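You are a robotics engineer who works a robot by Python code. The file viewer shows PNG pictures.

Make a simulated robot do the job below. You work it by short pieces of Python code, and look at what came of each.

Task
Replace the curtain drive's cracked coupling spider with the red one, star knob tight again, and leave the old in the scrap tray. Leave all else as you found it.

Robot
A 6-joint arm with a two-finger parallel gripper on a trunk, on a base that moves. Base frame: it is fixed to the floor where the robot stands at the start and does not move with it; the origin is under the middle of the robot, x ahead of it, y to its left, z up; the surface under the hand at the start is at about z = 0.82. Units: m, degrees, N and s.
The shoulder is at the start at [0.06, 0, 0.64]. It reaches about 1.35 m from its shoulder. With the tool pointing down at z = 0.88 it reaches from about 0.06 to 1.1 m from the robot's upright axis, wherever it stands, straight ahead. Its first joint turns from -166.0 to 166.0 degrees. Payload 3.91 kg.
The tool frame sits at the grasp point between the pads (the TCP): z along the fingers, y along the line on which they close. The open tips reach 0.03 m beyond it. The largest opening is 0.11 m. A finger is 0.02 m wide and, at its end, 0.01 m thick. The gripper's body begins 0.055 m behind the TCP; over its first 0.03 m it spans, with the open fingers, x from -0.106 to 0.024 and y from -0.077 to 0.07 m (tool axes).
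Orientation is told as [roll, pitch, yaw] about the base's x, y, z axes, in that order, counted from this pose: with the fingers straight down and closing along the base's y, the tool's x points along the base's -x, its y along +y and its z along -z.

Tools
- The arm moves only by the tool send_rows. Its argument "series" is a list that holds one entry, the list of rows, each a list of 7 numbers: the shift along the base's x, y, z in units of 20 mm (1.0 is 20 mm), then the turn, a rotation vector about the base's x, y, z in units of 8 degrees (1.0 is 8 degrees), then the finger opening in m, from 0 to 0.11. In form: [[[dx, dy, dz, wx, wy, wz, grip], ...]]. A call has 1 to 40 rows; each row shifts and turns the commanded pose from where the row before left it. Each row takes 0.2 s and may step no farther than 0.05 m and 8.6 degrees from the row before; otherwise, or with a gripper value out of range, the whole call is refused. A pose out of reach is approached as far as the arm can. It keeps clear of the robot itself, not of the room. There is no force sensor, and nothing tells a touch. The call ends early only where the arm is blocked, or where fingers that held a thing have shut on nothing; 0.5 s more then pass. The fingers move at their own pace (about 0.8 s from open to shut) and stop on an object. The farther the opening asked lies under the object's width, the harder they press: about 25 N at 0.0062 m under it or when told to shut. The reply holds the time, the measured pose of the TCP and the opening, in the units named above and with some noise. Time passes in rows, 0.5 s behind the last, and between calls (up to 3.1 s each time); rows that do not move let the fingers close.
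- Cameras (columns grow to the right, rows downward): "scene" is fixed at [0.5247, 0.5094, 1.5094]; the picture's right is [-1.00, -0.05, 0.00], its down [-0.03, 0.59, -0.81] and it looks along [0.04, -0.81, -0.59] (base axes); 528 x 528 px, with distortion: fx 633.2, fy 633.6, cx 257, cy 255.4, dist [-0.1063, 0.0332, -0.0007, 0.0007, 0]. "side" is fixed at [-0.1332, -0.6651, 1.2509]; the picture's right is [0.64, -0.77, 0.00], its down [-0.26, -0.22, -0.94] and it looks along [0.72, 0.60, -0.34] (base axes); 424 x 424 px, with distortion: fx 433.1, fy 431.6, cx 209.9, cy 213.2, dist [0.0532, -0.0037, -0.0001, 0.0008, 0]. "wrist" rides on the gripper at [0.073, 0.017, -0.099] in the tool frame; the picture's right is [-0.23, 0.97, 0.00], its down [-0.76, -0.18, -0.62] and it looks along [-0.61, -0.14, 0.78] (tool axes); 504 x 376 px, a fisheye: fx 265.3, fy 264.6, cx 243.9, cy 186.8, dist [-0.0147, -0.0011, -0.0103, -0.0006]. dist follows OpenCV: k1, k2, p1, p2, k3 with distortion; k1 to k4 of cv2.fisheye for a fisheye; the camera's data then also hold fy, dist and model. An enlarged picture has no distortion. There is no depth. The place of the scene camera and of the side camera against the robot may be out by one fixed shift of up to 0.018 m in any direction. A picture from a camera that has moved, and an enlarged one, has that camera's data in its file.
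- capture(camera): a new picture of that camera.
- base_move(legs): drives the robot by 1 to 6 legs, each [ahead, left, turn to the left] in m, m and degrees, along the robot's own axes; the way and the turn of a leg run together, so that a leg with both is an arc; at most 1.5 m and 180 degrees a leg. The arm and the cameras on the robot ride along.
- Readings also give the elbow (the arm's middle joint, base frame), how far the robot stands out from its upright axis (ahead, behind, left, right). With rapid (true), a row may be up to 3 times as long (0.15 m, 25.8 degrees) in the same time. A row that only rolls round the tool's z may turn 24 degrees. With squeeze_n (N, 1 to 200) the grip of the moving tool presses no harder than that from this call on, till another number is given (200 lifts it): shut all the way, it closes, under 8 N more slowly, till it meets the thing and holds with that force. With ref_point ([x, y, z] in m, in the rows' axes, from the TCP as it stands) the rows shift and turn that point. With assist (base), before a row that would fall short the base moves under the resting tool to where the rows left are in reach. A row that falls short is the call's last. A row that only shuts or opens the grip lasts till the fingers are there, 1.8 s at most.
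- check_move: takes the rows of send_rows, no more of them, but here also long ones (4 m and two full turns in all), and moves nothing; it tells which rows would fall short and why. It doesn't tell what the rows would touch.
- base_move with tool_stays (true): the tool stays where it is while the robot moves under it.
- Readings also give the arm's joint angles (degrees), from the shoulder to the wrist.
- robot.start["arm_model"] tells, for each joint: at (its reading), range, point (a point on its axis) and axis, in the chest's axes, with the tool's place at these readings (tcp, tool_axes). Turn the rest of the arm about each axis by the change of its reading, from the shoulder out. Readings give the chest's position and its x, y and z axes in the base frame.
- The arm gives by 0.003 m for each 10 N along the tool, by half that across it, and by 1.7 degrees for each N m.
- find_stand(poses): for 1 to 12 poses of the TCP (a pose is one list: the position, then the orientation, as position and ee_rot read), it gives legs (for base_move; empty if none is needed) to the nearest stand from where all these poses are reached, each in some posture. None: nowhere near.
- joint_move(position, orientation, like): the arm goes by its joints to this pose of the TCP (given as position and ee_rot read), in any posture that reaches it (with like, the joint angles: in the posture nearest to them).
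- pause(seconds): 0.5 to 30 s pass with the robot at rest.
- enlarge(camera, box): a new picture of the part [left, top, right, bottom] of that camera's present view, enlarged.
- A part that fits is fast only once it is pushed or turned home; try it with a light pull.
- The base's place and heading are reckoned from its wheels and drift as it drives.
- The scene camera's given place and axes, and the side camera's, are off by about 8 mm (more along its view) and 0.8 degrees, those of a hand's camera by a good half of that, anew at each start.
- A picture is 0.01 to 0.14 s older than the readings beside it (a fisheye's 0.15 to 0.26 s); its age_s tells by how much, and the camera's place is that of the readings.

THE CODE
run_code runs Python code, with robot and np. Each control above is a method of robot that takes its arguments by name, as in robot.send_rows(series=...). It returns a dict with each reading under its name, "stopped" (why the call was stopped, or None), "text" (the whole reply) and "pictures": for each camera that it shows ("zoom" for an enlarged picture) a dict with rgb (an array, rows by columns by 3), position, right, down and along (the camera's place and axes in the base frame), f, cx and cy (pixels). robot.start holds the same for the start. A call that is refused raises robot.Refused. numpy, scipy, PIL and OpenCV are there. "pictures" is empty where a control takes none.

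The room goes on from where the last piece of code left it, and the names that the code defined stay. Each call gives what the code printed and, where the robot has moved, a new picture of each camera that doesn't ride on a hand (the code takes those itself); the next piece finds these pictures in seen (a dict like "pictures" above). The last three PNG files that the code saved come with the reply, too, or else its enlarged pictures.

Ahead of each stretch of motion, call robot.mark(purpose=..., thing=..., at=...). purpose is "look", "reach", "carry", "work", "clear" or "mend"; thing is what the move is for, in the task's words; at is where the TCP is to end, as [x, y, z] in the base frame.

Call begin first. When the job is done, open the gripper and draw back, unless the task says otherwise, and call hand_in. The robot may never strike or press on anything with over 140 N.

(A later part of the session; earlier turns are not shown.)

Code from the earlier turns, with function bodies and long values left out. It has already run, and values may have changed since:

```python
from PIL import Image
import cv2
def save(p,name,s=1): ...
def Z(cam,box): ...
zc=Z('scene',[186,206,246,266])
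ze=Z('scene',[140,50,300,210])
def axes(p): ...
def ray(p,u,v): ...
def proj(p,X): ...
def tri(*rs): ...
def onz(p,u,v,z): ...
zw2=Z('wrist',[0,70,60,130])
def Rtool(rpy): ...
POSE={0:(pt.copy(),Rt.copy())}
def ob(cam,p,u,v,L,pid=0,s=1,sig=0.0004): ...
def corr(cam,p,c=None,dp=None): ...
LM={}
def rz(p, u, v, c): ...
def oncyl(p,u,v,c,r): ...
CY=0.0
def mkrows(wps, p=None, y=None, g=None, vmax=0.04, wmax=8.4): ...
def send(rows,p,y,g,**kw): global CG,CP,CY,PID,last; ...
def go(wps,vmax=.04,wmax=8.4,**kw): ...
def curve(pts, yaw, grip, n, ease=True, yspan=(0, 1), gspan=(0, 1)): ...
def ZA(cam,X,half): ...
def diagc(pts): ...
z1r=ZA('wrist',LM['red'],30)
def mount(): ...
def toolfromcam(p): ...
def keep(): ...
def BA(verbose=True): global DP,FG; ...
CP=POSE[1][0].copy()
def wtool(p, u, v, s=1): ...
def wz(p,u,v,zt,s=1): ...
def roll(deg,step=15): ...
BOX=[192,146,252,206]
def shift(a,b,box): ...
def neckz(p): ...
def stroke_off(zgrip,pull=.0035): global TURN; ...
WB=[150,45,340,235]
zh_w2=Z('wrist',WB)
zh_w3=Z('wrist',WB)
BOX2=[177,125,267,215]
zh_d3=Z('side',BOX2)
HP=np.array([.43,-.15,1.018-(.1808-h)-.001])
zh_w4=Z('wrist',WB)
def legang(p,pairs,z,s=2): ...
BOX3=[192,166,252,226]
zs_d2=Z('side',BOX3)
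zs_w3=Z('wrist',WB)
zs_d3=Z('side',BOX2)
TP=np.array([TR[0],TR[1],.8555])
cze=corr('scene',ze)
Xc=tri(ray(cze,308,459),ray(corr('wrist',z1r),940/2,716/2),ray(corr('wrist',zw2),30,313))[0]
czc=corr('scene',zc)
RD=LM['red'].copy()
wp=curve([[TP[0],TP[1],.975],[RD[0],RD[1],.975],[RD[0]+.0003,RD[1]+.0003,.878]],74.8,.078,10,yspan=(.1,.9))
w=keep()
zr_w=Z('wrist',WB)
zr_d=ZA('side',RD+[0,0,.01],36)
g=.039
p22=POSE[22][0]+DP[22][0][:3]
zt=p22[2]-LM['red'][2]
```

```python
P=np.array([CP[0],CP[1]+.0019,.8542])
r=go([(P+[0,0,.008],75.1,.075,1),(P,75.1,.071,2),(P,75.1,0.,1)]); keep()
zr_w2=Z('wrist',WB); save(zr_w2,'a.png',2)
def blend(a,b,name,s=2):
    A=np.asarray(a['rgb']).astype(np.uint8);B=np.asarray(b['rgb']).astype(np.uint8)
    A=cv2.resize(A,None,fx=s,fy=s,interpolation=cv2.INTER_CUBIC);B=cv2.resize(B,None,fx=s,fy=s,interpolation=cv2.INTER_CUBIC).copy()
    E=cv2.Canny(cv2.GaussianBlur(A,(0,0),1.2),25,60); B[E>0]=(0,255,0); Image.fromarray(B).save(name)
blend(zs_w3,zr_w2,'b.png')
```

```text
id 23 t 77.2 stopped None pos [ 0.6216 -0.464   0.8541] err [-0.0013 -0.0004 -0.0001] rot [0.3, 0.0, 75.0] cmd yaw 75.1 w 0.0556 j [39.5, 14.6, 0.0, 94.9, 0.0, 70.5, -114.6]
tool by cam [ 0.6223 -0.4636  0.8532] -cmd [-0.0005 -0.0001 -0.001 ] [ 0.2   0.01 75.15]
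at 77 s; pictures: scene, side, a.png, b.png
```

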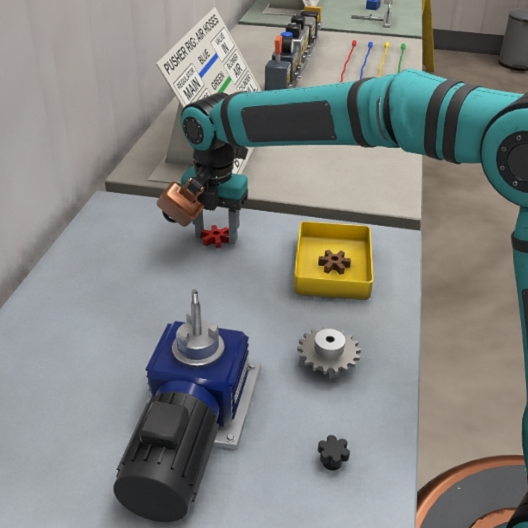

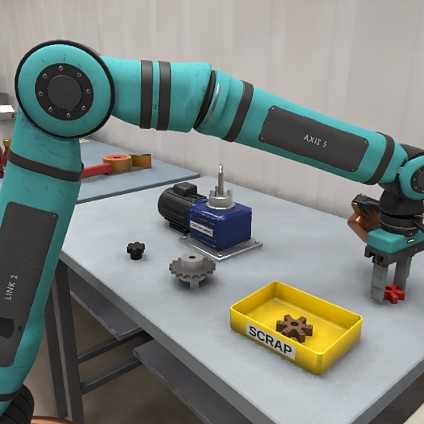

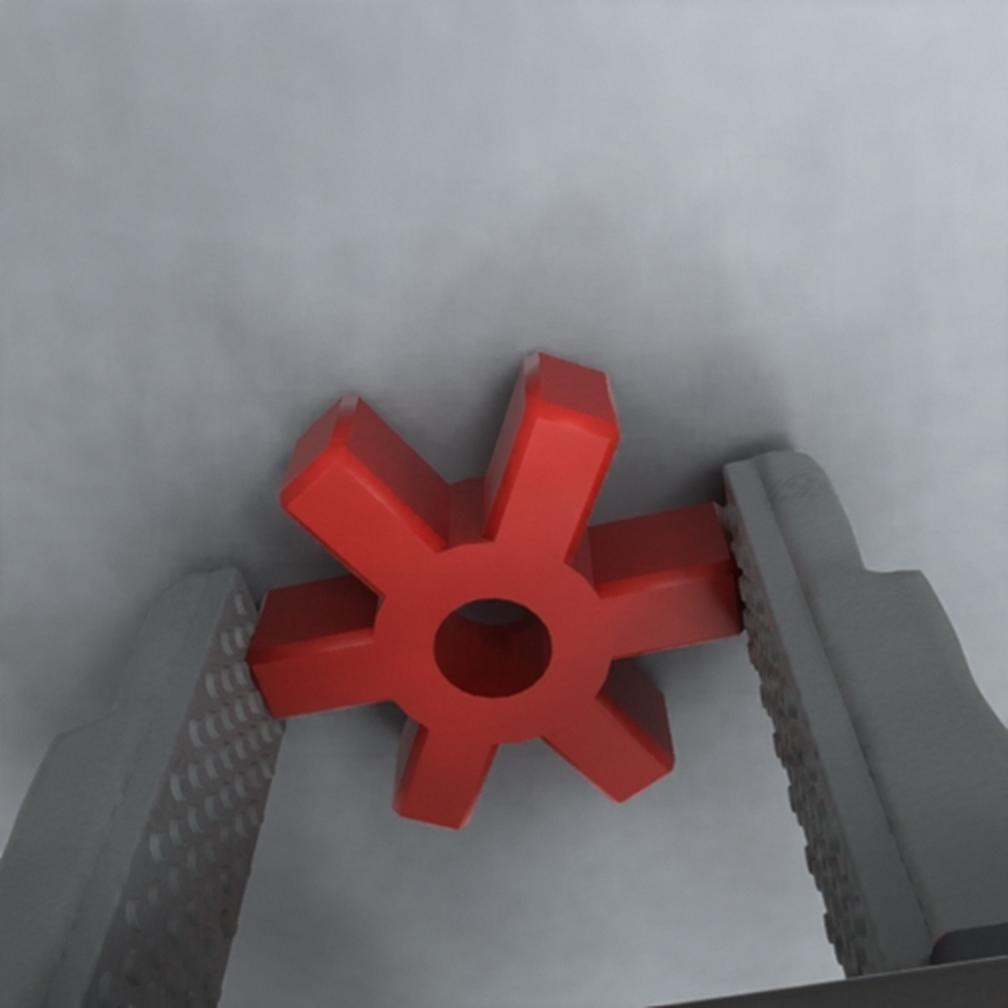

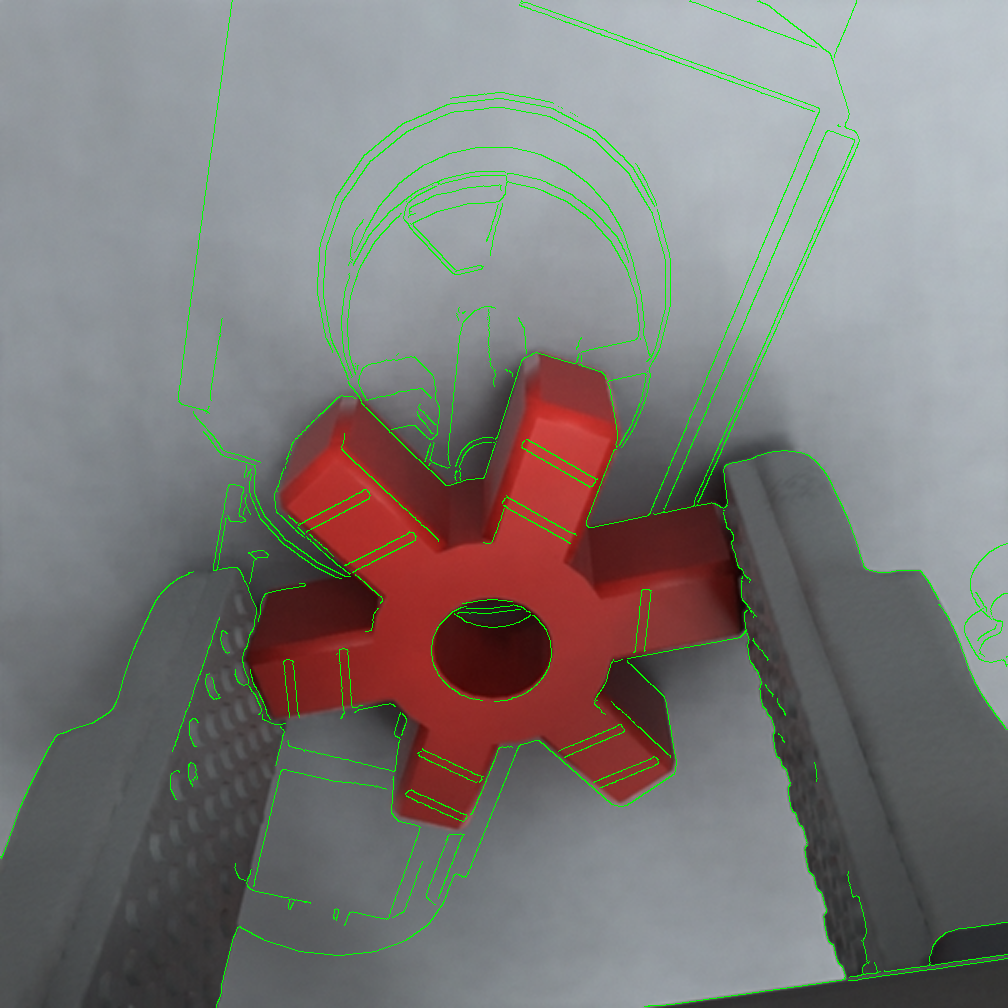

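```python
AX=np.array([.6078,-.0775])
robot.mark(purpose='carry',thing='red spider',at=[*map(float,AX),.978])
wp=curve([[CP[0],CP[1],1.03],[.618,-.33,1.13],[AX[0],AX[1]-.01,1.15],[*AX,1.063]],110.,0.,16,yspan=(.12,.85))
for w_ in wp: print(np.array(w_[0]),round(w_[1]))
r=go(wp); keep()
zr_w3=Z('wrist',WB); zr_d3=Z('side',BOX2); blend(zs_w3,zr_w3,'a.png'); blend(zs_d3,zr_d3,'b.png')
```

```text
[ 0.6229 -0.4631  0.8703] 75
[ 0.6228 -0.4609  0.8936] 75
[ 0.6226 -0.455   0.9227] 78
[ 0.6221 -0.4434  0.9556] 81
[ 0.6214 -0.4245  0.9898] 84
[ 0.6204 -0.3978  1.0225] 87
[ 0.6191 -0.3641  1.0513] 90
[ 0.6175 -0.3254  1.075 ] 93
[ 0.6159 -0.2837  1.0929] 96
[ 0.6142 -0.2411  1.105 ] 99
[ 0.6125 -0.1993  1.1114] 102
[ 0.6109 -0.1602  1.1119] 105
[ 0.6096 -0.1258  1.1065] 108
[ 0.6085 -0.0986  1.0948] 110
[ 0.6079 -0.0824  1.0782] 110
[ 0.6078 -0.0775  1.063 ] 110
id 24 t 81.6 stopped None pos [ 0.608  -0.0764  1.0616] err [ 0.0002  0.0011 -0.0014] rot [0.2, -0.1, 110.2] cmd yaw 110.0 w 0.0556 j [8.0, -4.3, 0.0, 95.5, 0.0, 88.7, -118.2]
tool by cam [ 0.6067 -0.0778  1.0615] -cmd [-0.0011 -0.0003 -0.0015] [  0.12  -0.03 110.15]
at 82 s; pictures: scene, side, a.png, b.png
```

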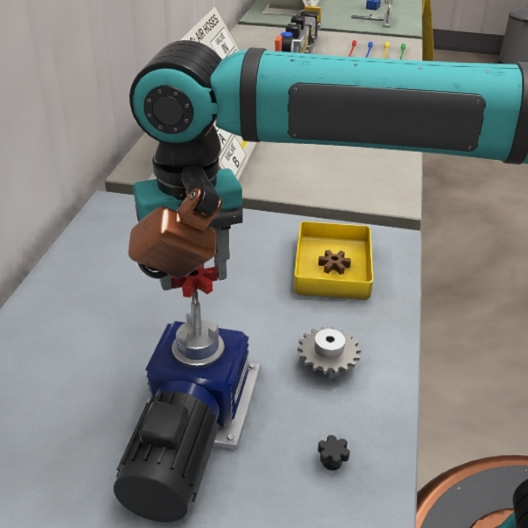

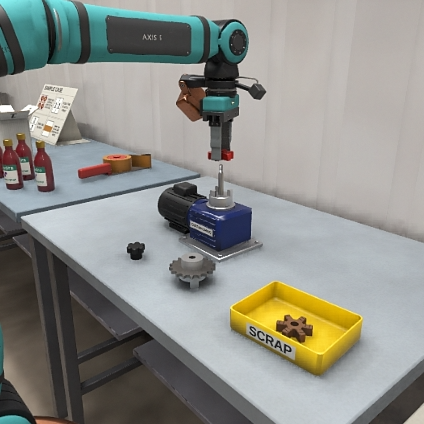

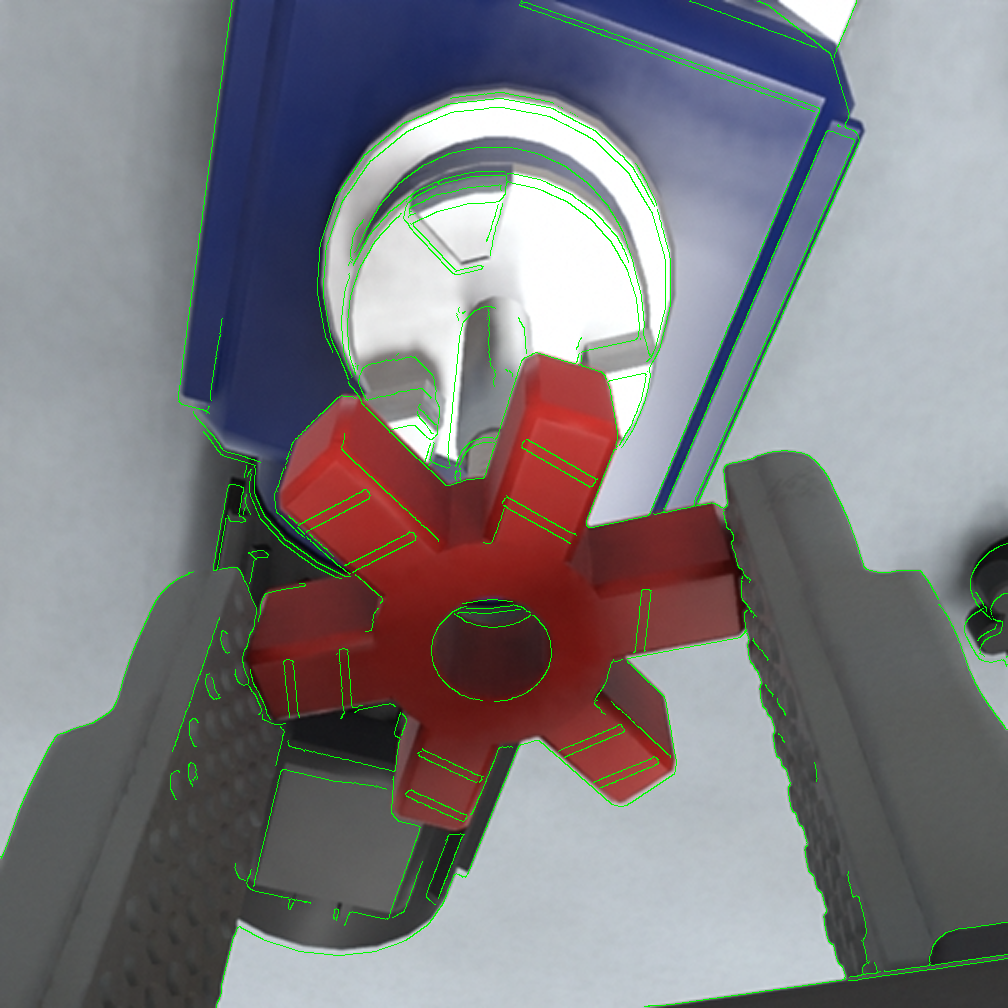

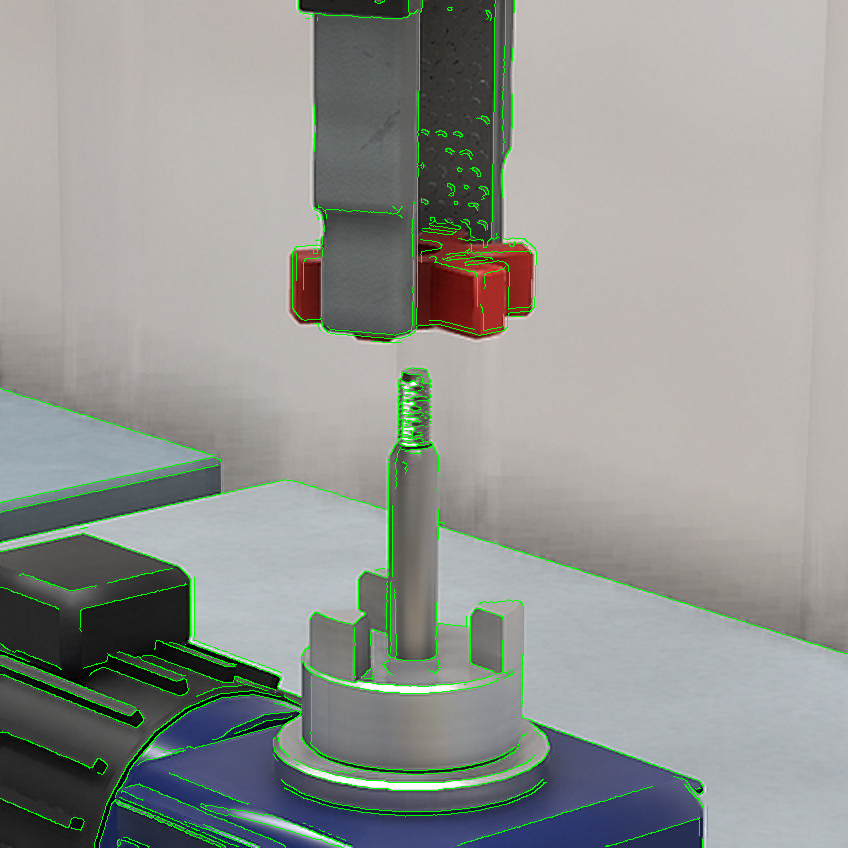

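```python
AX=np.array([.6079,-.0781])
r=go([([*AX,1.050],110.,0.,1),([*AX,1.026],110.,0.,3),([*AX,.996],110.,0.,3)]); keep()
zr_w4=Z('wrist',WB); zr_d4=Z('side',BOX3); save(zr_w4,'a.png',2); save(zr_d4,'b.png',2); save(ZA('scene',np.r_[AX,.965],44),'c.png',2)
```

```text
id 25 t 83.4 stopped None pos [ 0.6067 -0.078   0.996 ] err [-0.0012  0.0001  0.    ] rot [0.2, -0.1, 110.2] cmd yaw 110.0 w 0.0556 j [8.1, -4.2, 0.0, 102.4, 0.0, 81.9, -118.3]
tool by cam [ 0.6084 -0.0777  0.9943] -cmd [ 0.0005  0.0004 -0.0017] [  0.12  -0.18 110.1 ]
at 83 s; pictures: scene, side, a.png, b.png, c.png
```

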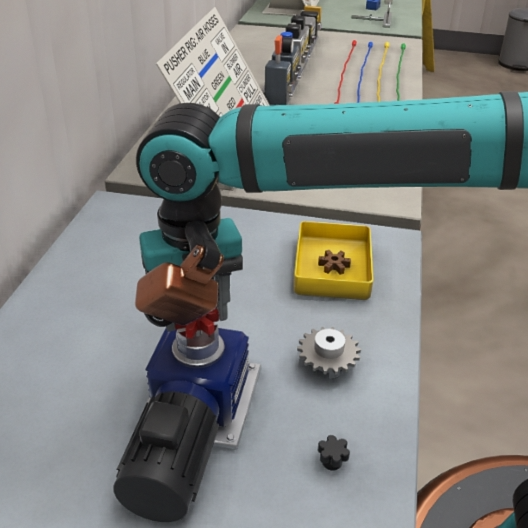

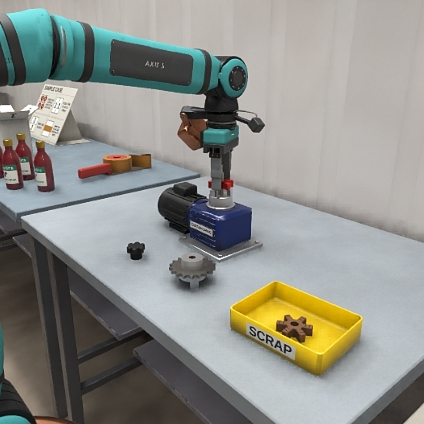

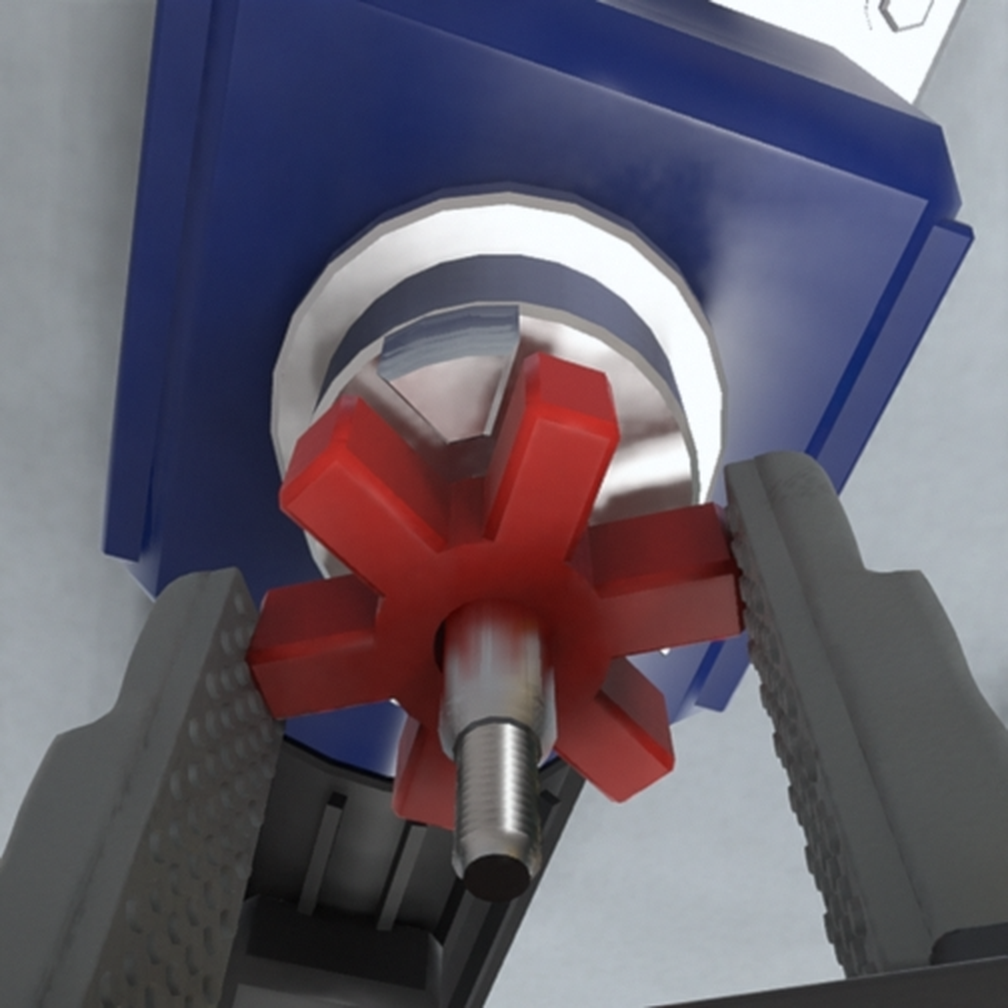

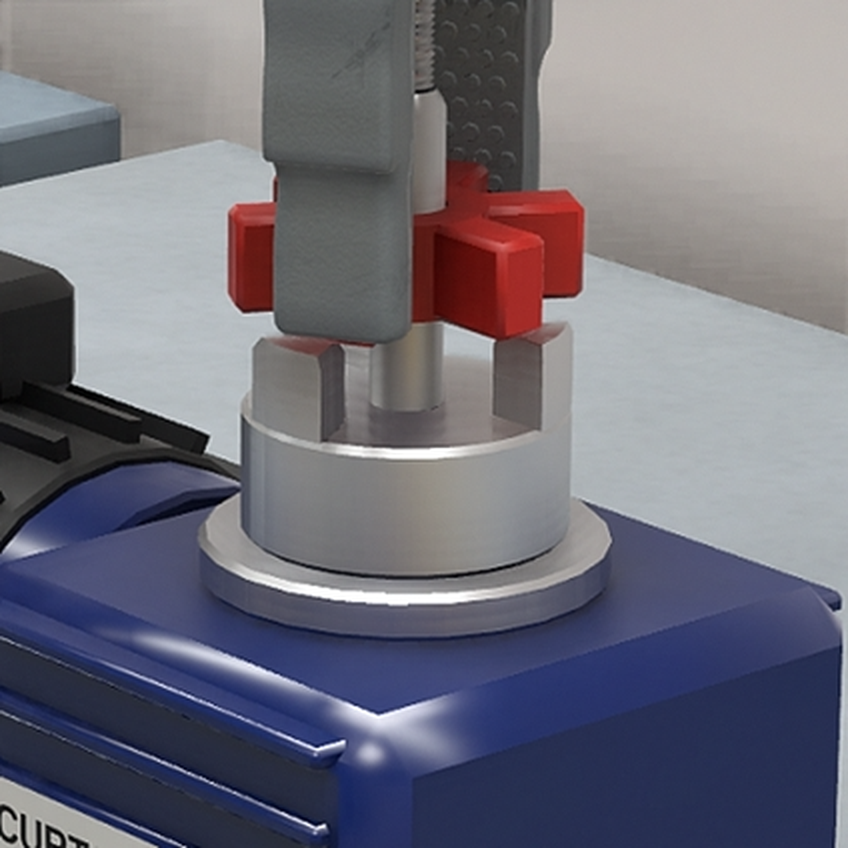

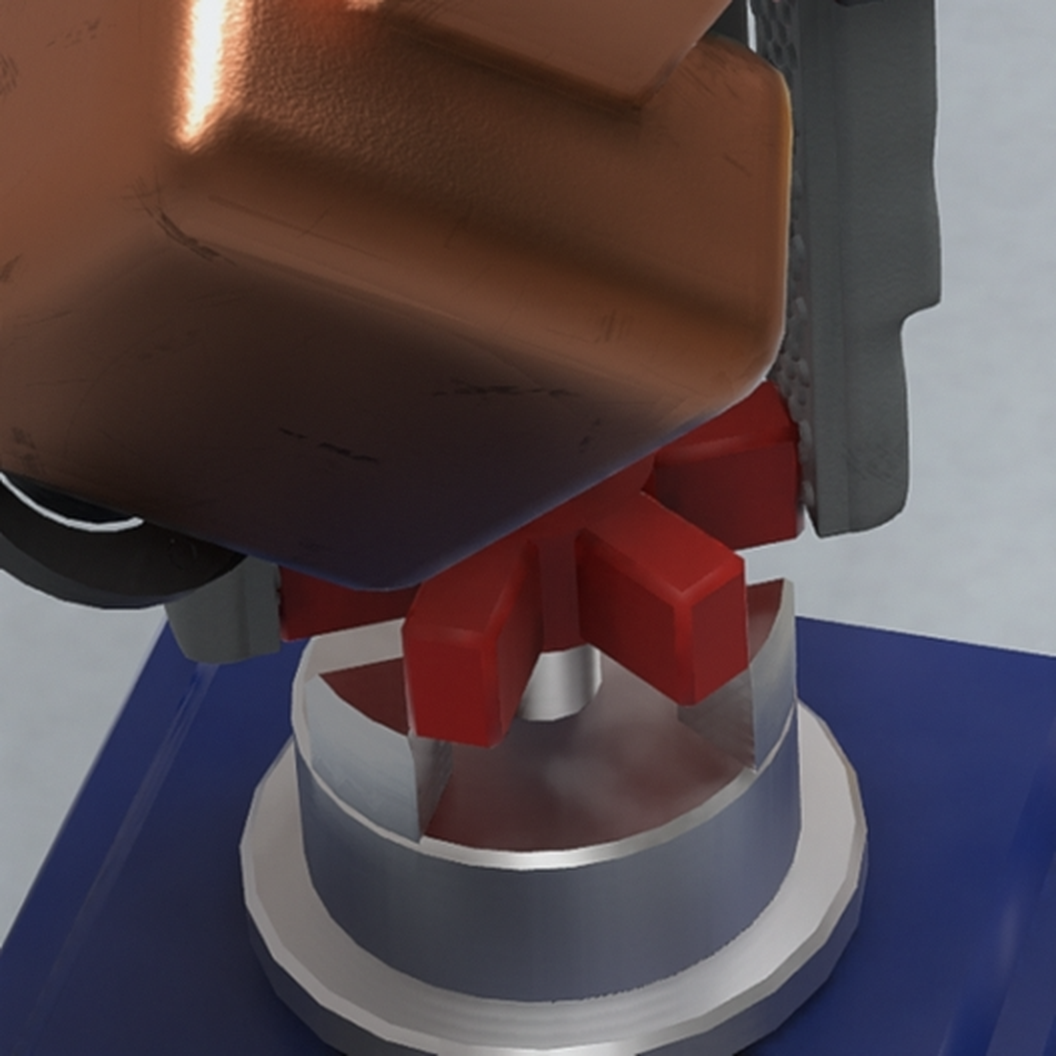

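```python
AX=np.array([.6075,-.0782])
r=go([([*AX,.988],110.,0.,2),([*AX,.976],110.,0.,3)]); keep()
zr_w5=Z('wrist',WB); zr_d5=Z('side',BOX3); save(zr_w5,'a.png',2); blend(zs_d2,zr_d5,'b.png'); save(ZA('scene',np.r_[AX,.965],44),'c.png',2)
```

```text
id 26 t 84.7 stopped None pos [ 0.6075 -0.0792  0.9778] err [ 0.     -0.001   0.0018] rot [0.1, 0.0, 110.2] cmd yaw 110.0 w 0.0556 j [8.2, -4.2, 0.0, 104.1, 0.0, 79.9, -118.4]
tool by cam [ 0.6071 -0.0781  0.9779] -cmd [-0.0004  0.0001  0.0019] [  0.1    0.05 110.17]
at 85 s; pictures: scene, side, a.png, b.png, c.png
```

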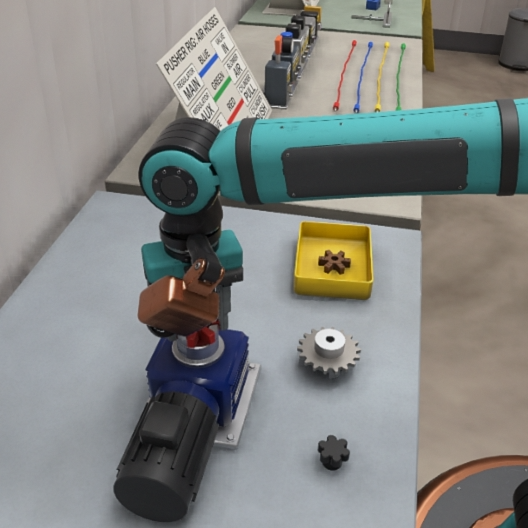

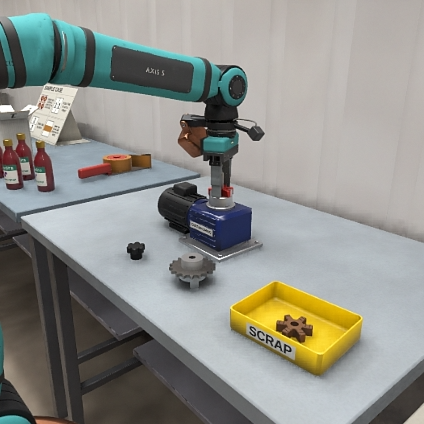

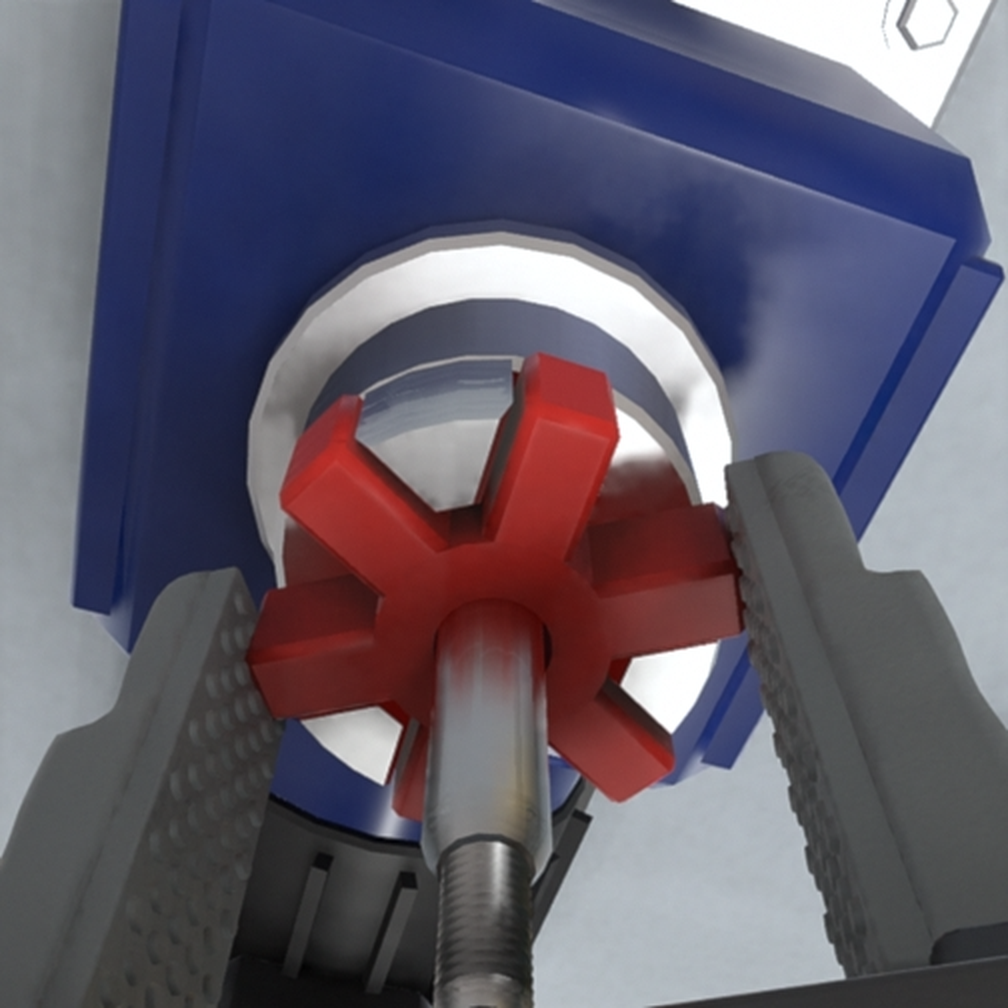

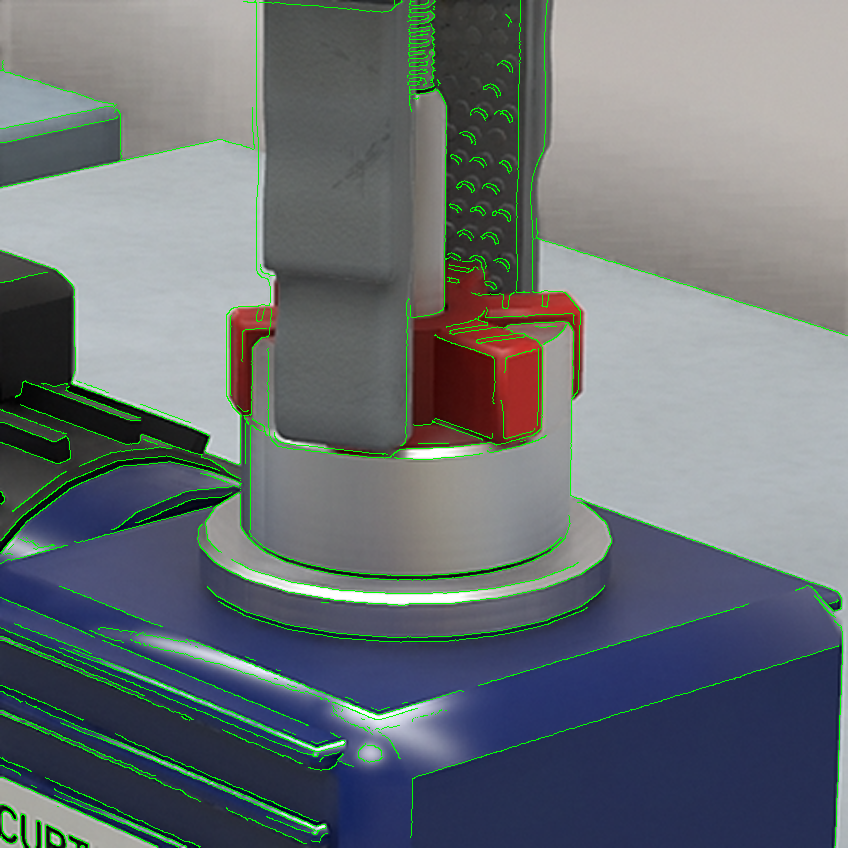

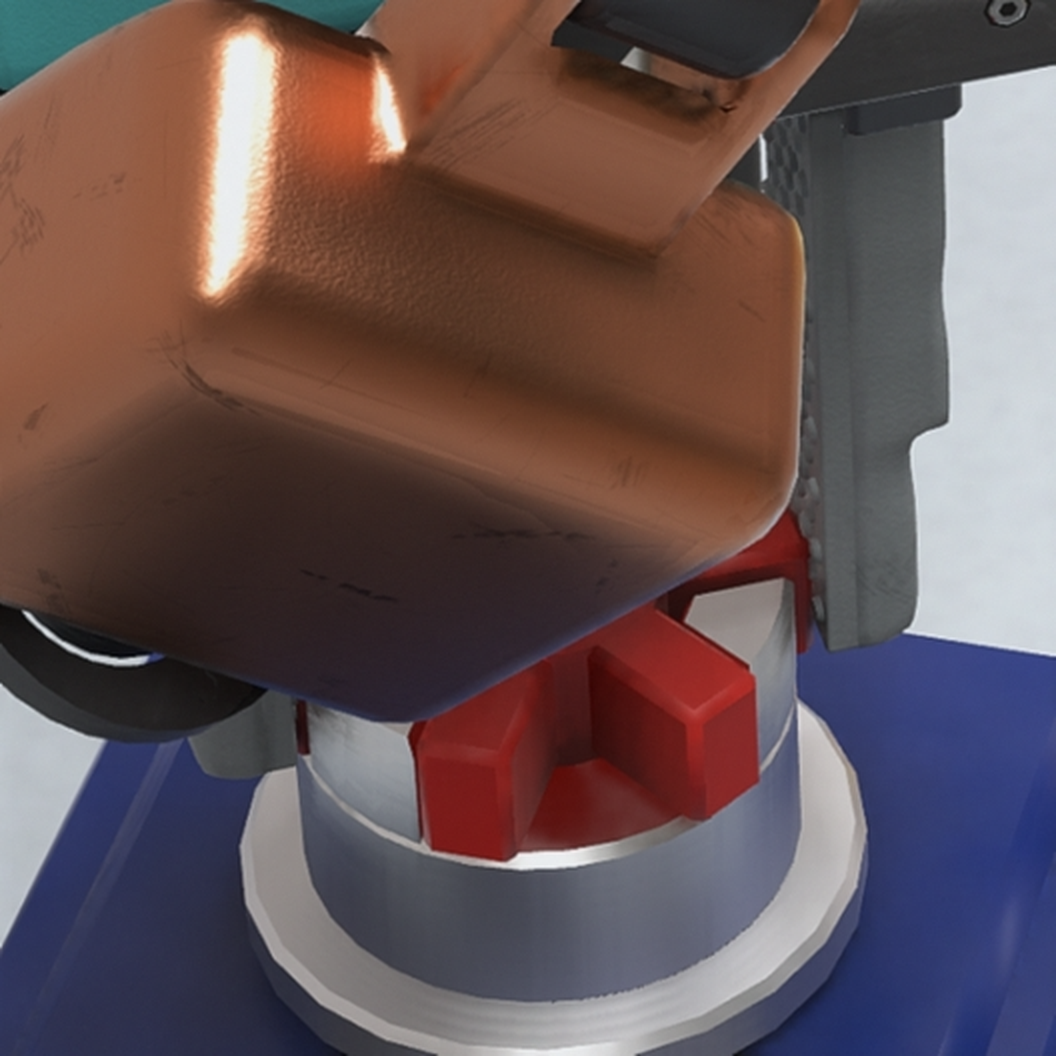

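```python
robot.mark(purpose='clear',thing='red spider',at=[*map(float,AX),1.04])
r=go([(CP.copy(),CY,.074,1),([*AX,.992],CY,.074,1),([*AX,1.04],CY,.074,2)])
HP2=HP+[0,0,.001]
robot.mark(purpose='reach',thing='sprocket hub',at=HP2.tolist())
wp=curve([[*AX,1.11],[.48,-.13,1.11],[.43,-.15,1.06],HP2+[0,0,.03]],110.,.062,12)+[(HP2,110.,.062,3)]
for w_ in wp: print(np.array(w_[0]),round(w_[1]))
r=go(wp); keep()
zh_w5=Z('wrist',WB); blend(zh_w4,zh_w5,'a.png'); save(ZA('scene',np.r_[AX,.965],44),'c.png',2)
```

```text
id 27 t 86.2 stopped None pos [ 0.6076 -0.078   1.0392] err [ 0.0001  0.0002 -0.0008] rot [0.2, -0.1, 110.2] cmd yaw 110.0 w 0.0738 j [8.2, -4.4, 0.0, 98.0, 0.0, 86.3, -118.4]
[ 0.6055 -0.079   1.0536] 110
[ 0.5947 -0.0834  1.0711] 110
[ 0.573  -0.0922  1.0843] 110
[ 0.5441 -0.1039  1.0891] 110
[ 0.5125 -0.1167  1.0843] 110
[ 0.4823 -0.1289  1.069 ] 110
[ 0.4584 -0.1386  1.044 ] 110
[ 0.4431 -0.1448  1.0138] 110
[ 0.435  -0.148   0.9834] 110
[ 0.4314 -0.1494  0.9565] 110
[ 0.4302 -0.1499  0.9353] 110
[ 0.43   -0.15    0.9215] 110
[ 0.43   -0.15    0.8915] 110
id 28 t 89.5 stopped None pos [ 0.4296 -0.1503  0.8891] err [-0.0004 -0.0003 -0.0024] rot [0.1, 0.2, 110.3] cmd yaw 110.0 w 0.0619 j [22.2, -17.9, 0.0, 125.5, 0.0, 72.3, -132.5]
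tool by cam [ 0.43   -0.1506  0.8889] -cmd [ 0.     -0.0006 -0.0026] [ -0.     0.01 110.17]
at 90 s; pictures: scene, side, a.png, c.png
```

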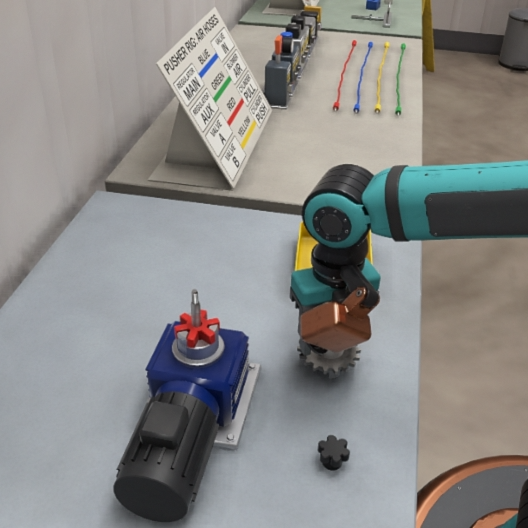

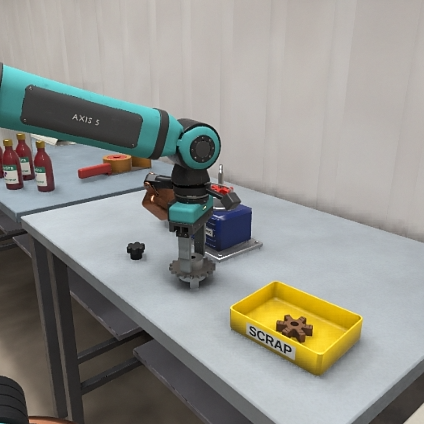

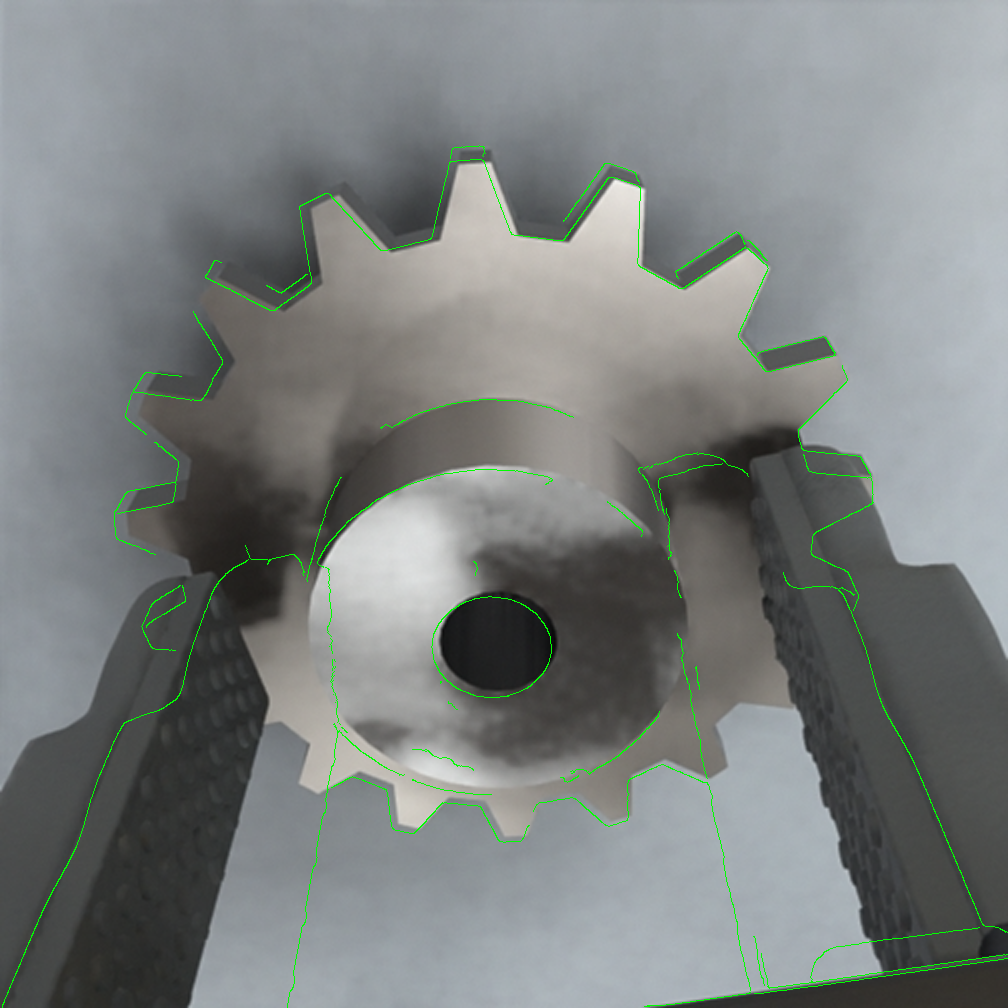

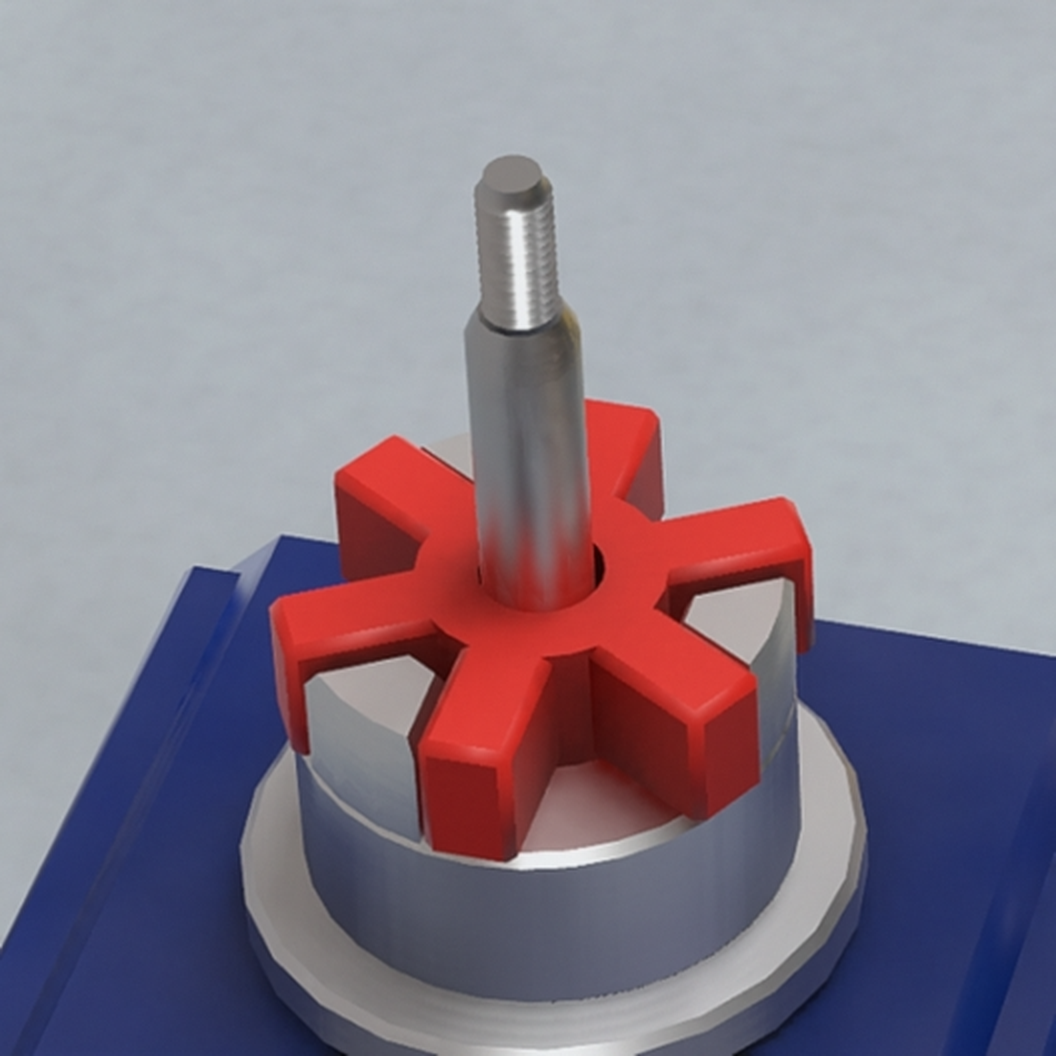

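```python
save(ZA('side',HP-[0,0,.04],35),'c.png',2)
for z in (zh_w2,zh_w3,zh_w4,zh_w5,zs_w3,zr_w2,zr_w5): print(z['f'],z['cx'],z['cy'])
```

```text
597.7 248.7 382.8
597.7 248.7 382.8
597.7 248.7 382.8
597.7 248.7 382.8
597.7 248.7 382.8
597.7 248.7 382.8
597.7 248.7 382.8
at 90 s; pictures: c.png
```

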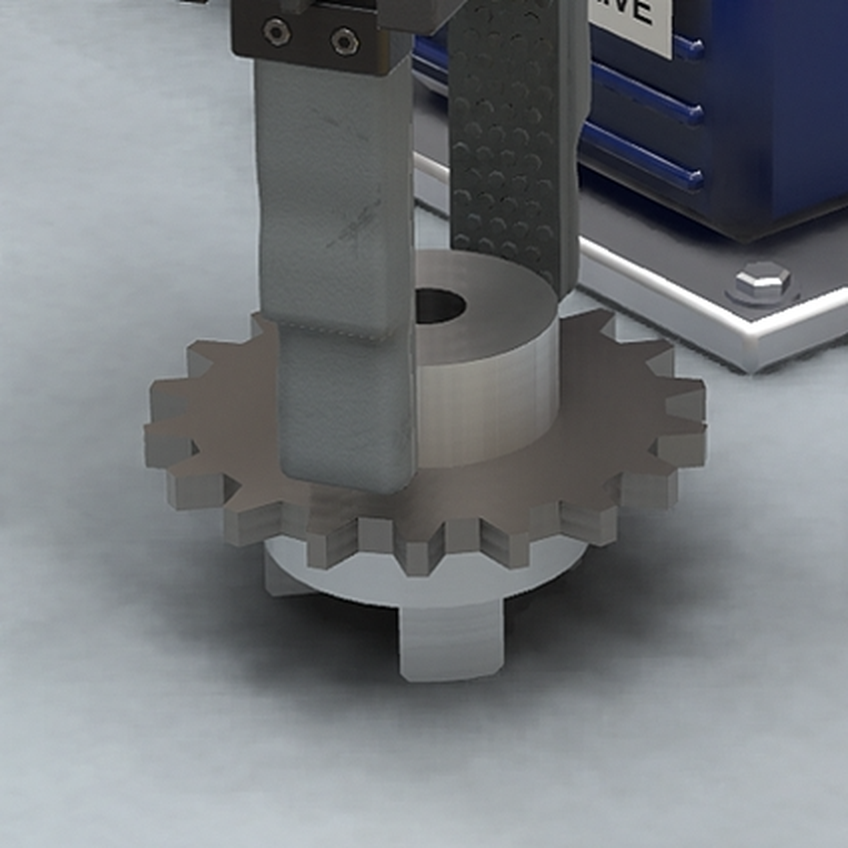

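```python
r=go([(CP.copy(),CY,0.,1)]); keep()
zh_w6=Z('wrist',WB)
AX=np.array([.6075,-.0777])
robot.mark(purpose='carry',thing='sprocket hub',at=[*map(float,AX),1.017])
wp=curve([[.43,-.15,1.07],[.45,-.14,1.16],[*AX,1.17],[*AX,1.103]],110.,0.,14)
for w_ in wp: print(np.array(w_[0]),round(w_[1]))
r=go(wp); keep()
zh_w7=Z('wrist',WB); zh_d7=Z('side',BOX2); blend(zh_w3,zh_w7,'a.png'); blend(zh_d3,zh_d7,'b.png')
```

```text
id 29 t 90.5 stopped None pos [ 0.4297 -0.1506  0.8889] err [-0.0003 -0.0006 -0.0026] rot [0.1, 0.1, 110.3] cmd yaw 110.0 w 0.0412 j [22.2, -17.8, 0.0, 125.5, 0.0, 72.3, -132.6]
tool by cam [ 0.4301 -0.1508  0.8887] -cmd [ 0.0001 -0.0008 -0.0028] [ -0.04  -0.05 110.19]
[ 0.43   -0.15    0.9051] 110
[ 0.4303 -0.1498  0.9255] 110
[ 0.4313 -0.1494  0.9514] 110
[ 0.4335 -0.1484  0.9818] 110
[ 0.4382 -0.1464  1.0152] 110
[ 0.447  -0.1426  1.0499] 110
[ 0.4618 -0.1364  1.0834] 110
[ 0.4838 -0.1274  1.1118] 110
[ 0.5118 -0.116   1.1313] 110
[ 0.5418 -0.1039  1.1406] 110
[ 0.57   -0.0926  1.1402] 110
[ 0.5924 -0.0837  1.1312] 110
[ 0.6049 -0.0787  1.1162] 110
[ 0.6075 -0.0777  1.103 ] 110
id 30 t 93.8 stopped None pos [ 0.6084 -0.0792  1.1021] err [ 0.0009 -0.0015 -0.0009] rot [0.2, 0.1, 110.3] cmd yaw 110.0 w 0.0412 j [8.2, -3.9, 0.0, 90.9, 0.0, 93.0, -118.5]
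tool by cam [ 0.6082 -0.0792  1.1024] -cmd [ 0.0007 -0.0015 -0.0006] [  0.12  -0.01 110.4 ]
at 94 s; pictures: scene, side, a.png, b.png
```

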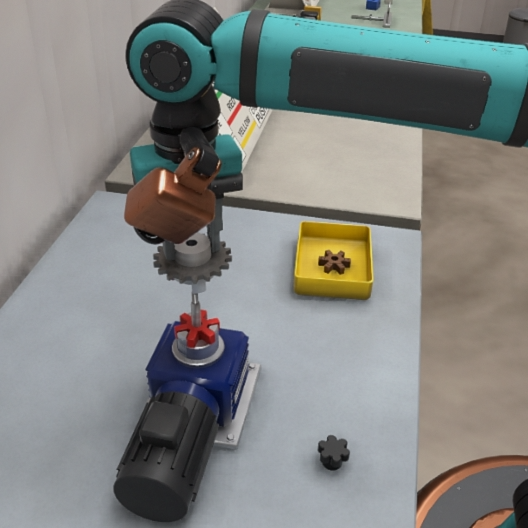

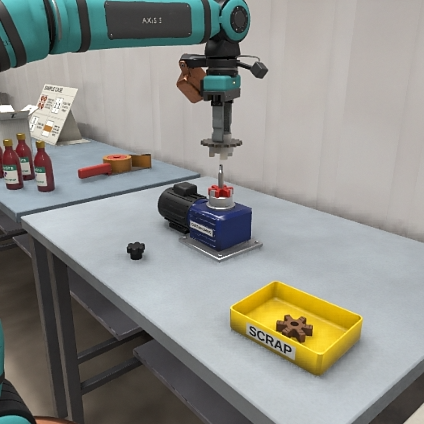

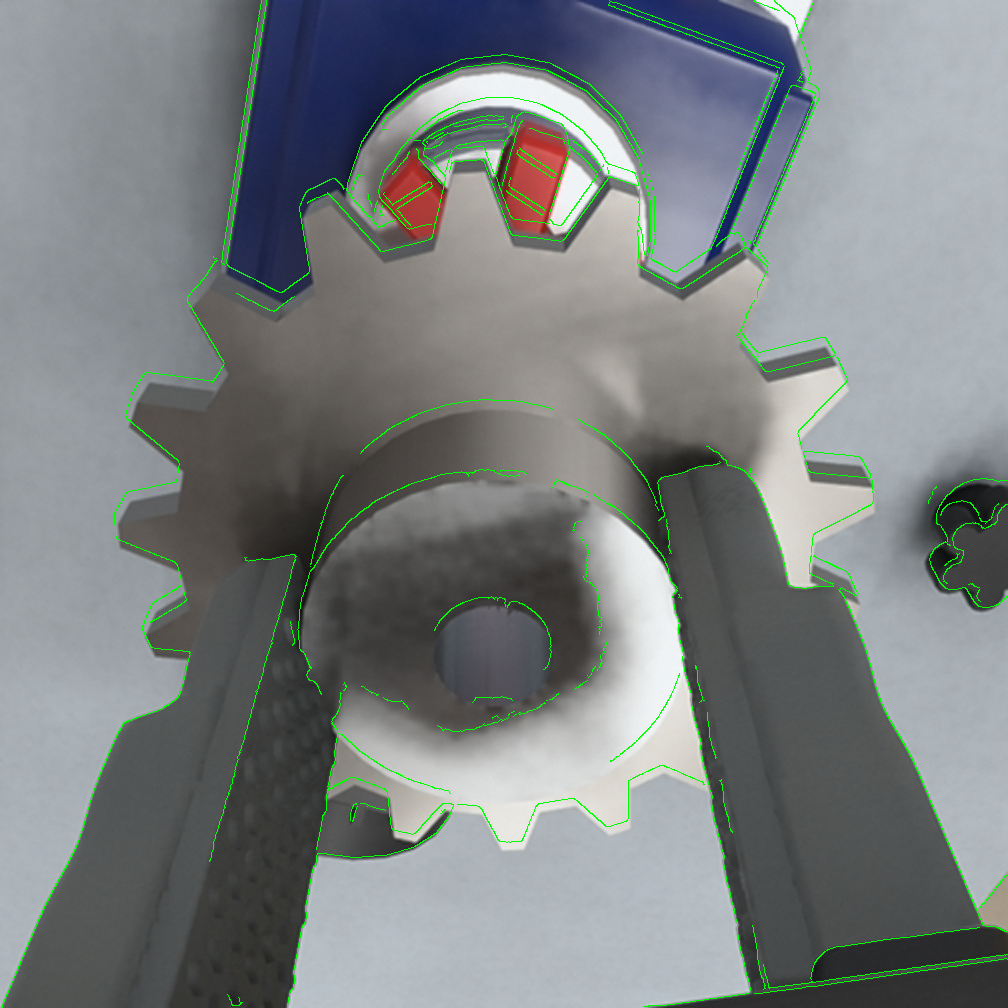

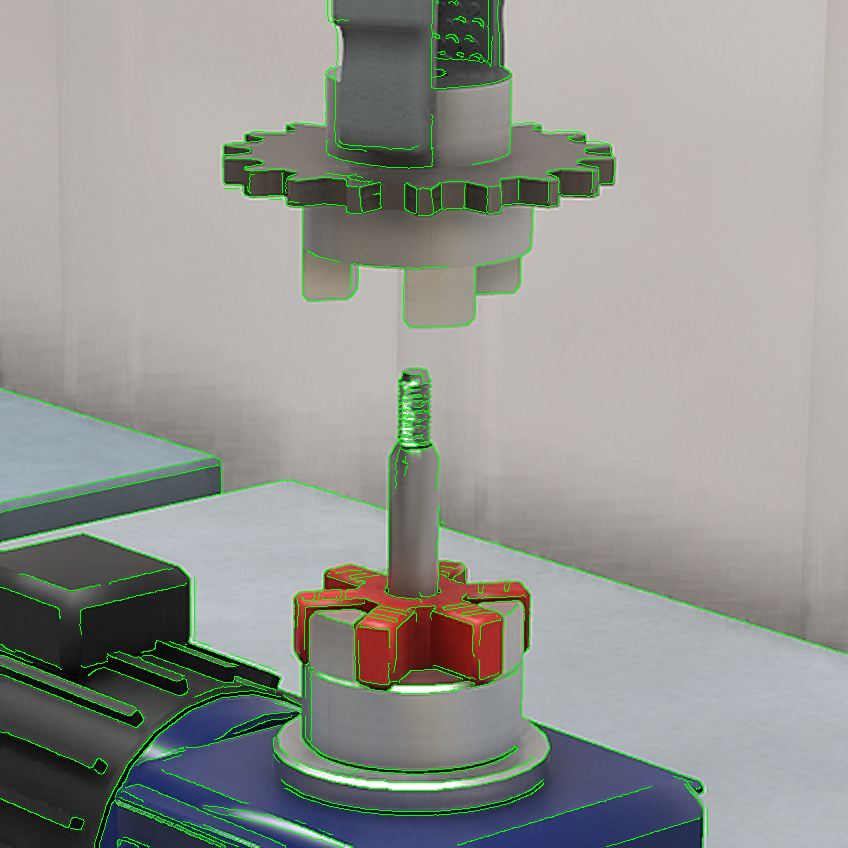

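```python
AX=np.array([.6075,-.0779])
r=go([([*AX,1.080],110.,0.,2),([*AX,1.054],110.,0.,3),([*AX,1.037],110.,0.,2)]); keep()
zh_d8=Z('side',BOX); save(zh_d8,'a.png',2); save(Z('wrist',WB),'b.png',1.5); save(ZA('scene',np.r_[AX,.975],44),'c.png',2)
```

```text
id 31 t 95.5 stopped None pos [ 0.6068 -0.079   1.0356] err [-0.0007 -0.0011 -0.0014] rot [0.2, 0.1, 110.3] cmd yaw 110.0 w 0.0412 j [8.2, -4.4, 0.0, 98.4, 0.0, 85.9, -118.5]
tool by cam [ 0.6091 -0.0787  1.034 ] -cmd [ 0.0016 -0.0008 -0.003 ] [  0.01  -0.02 110.29]
at 96 s; pictures: scene, side, a.png, b.png, c.png
```

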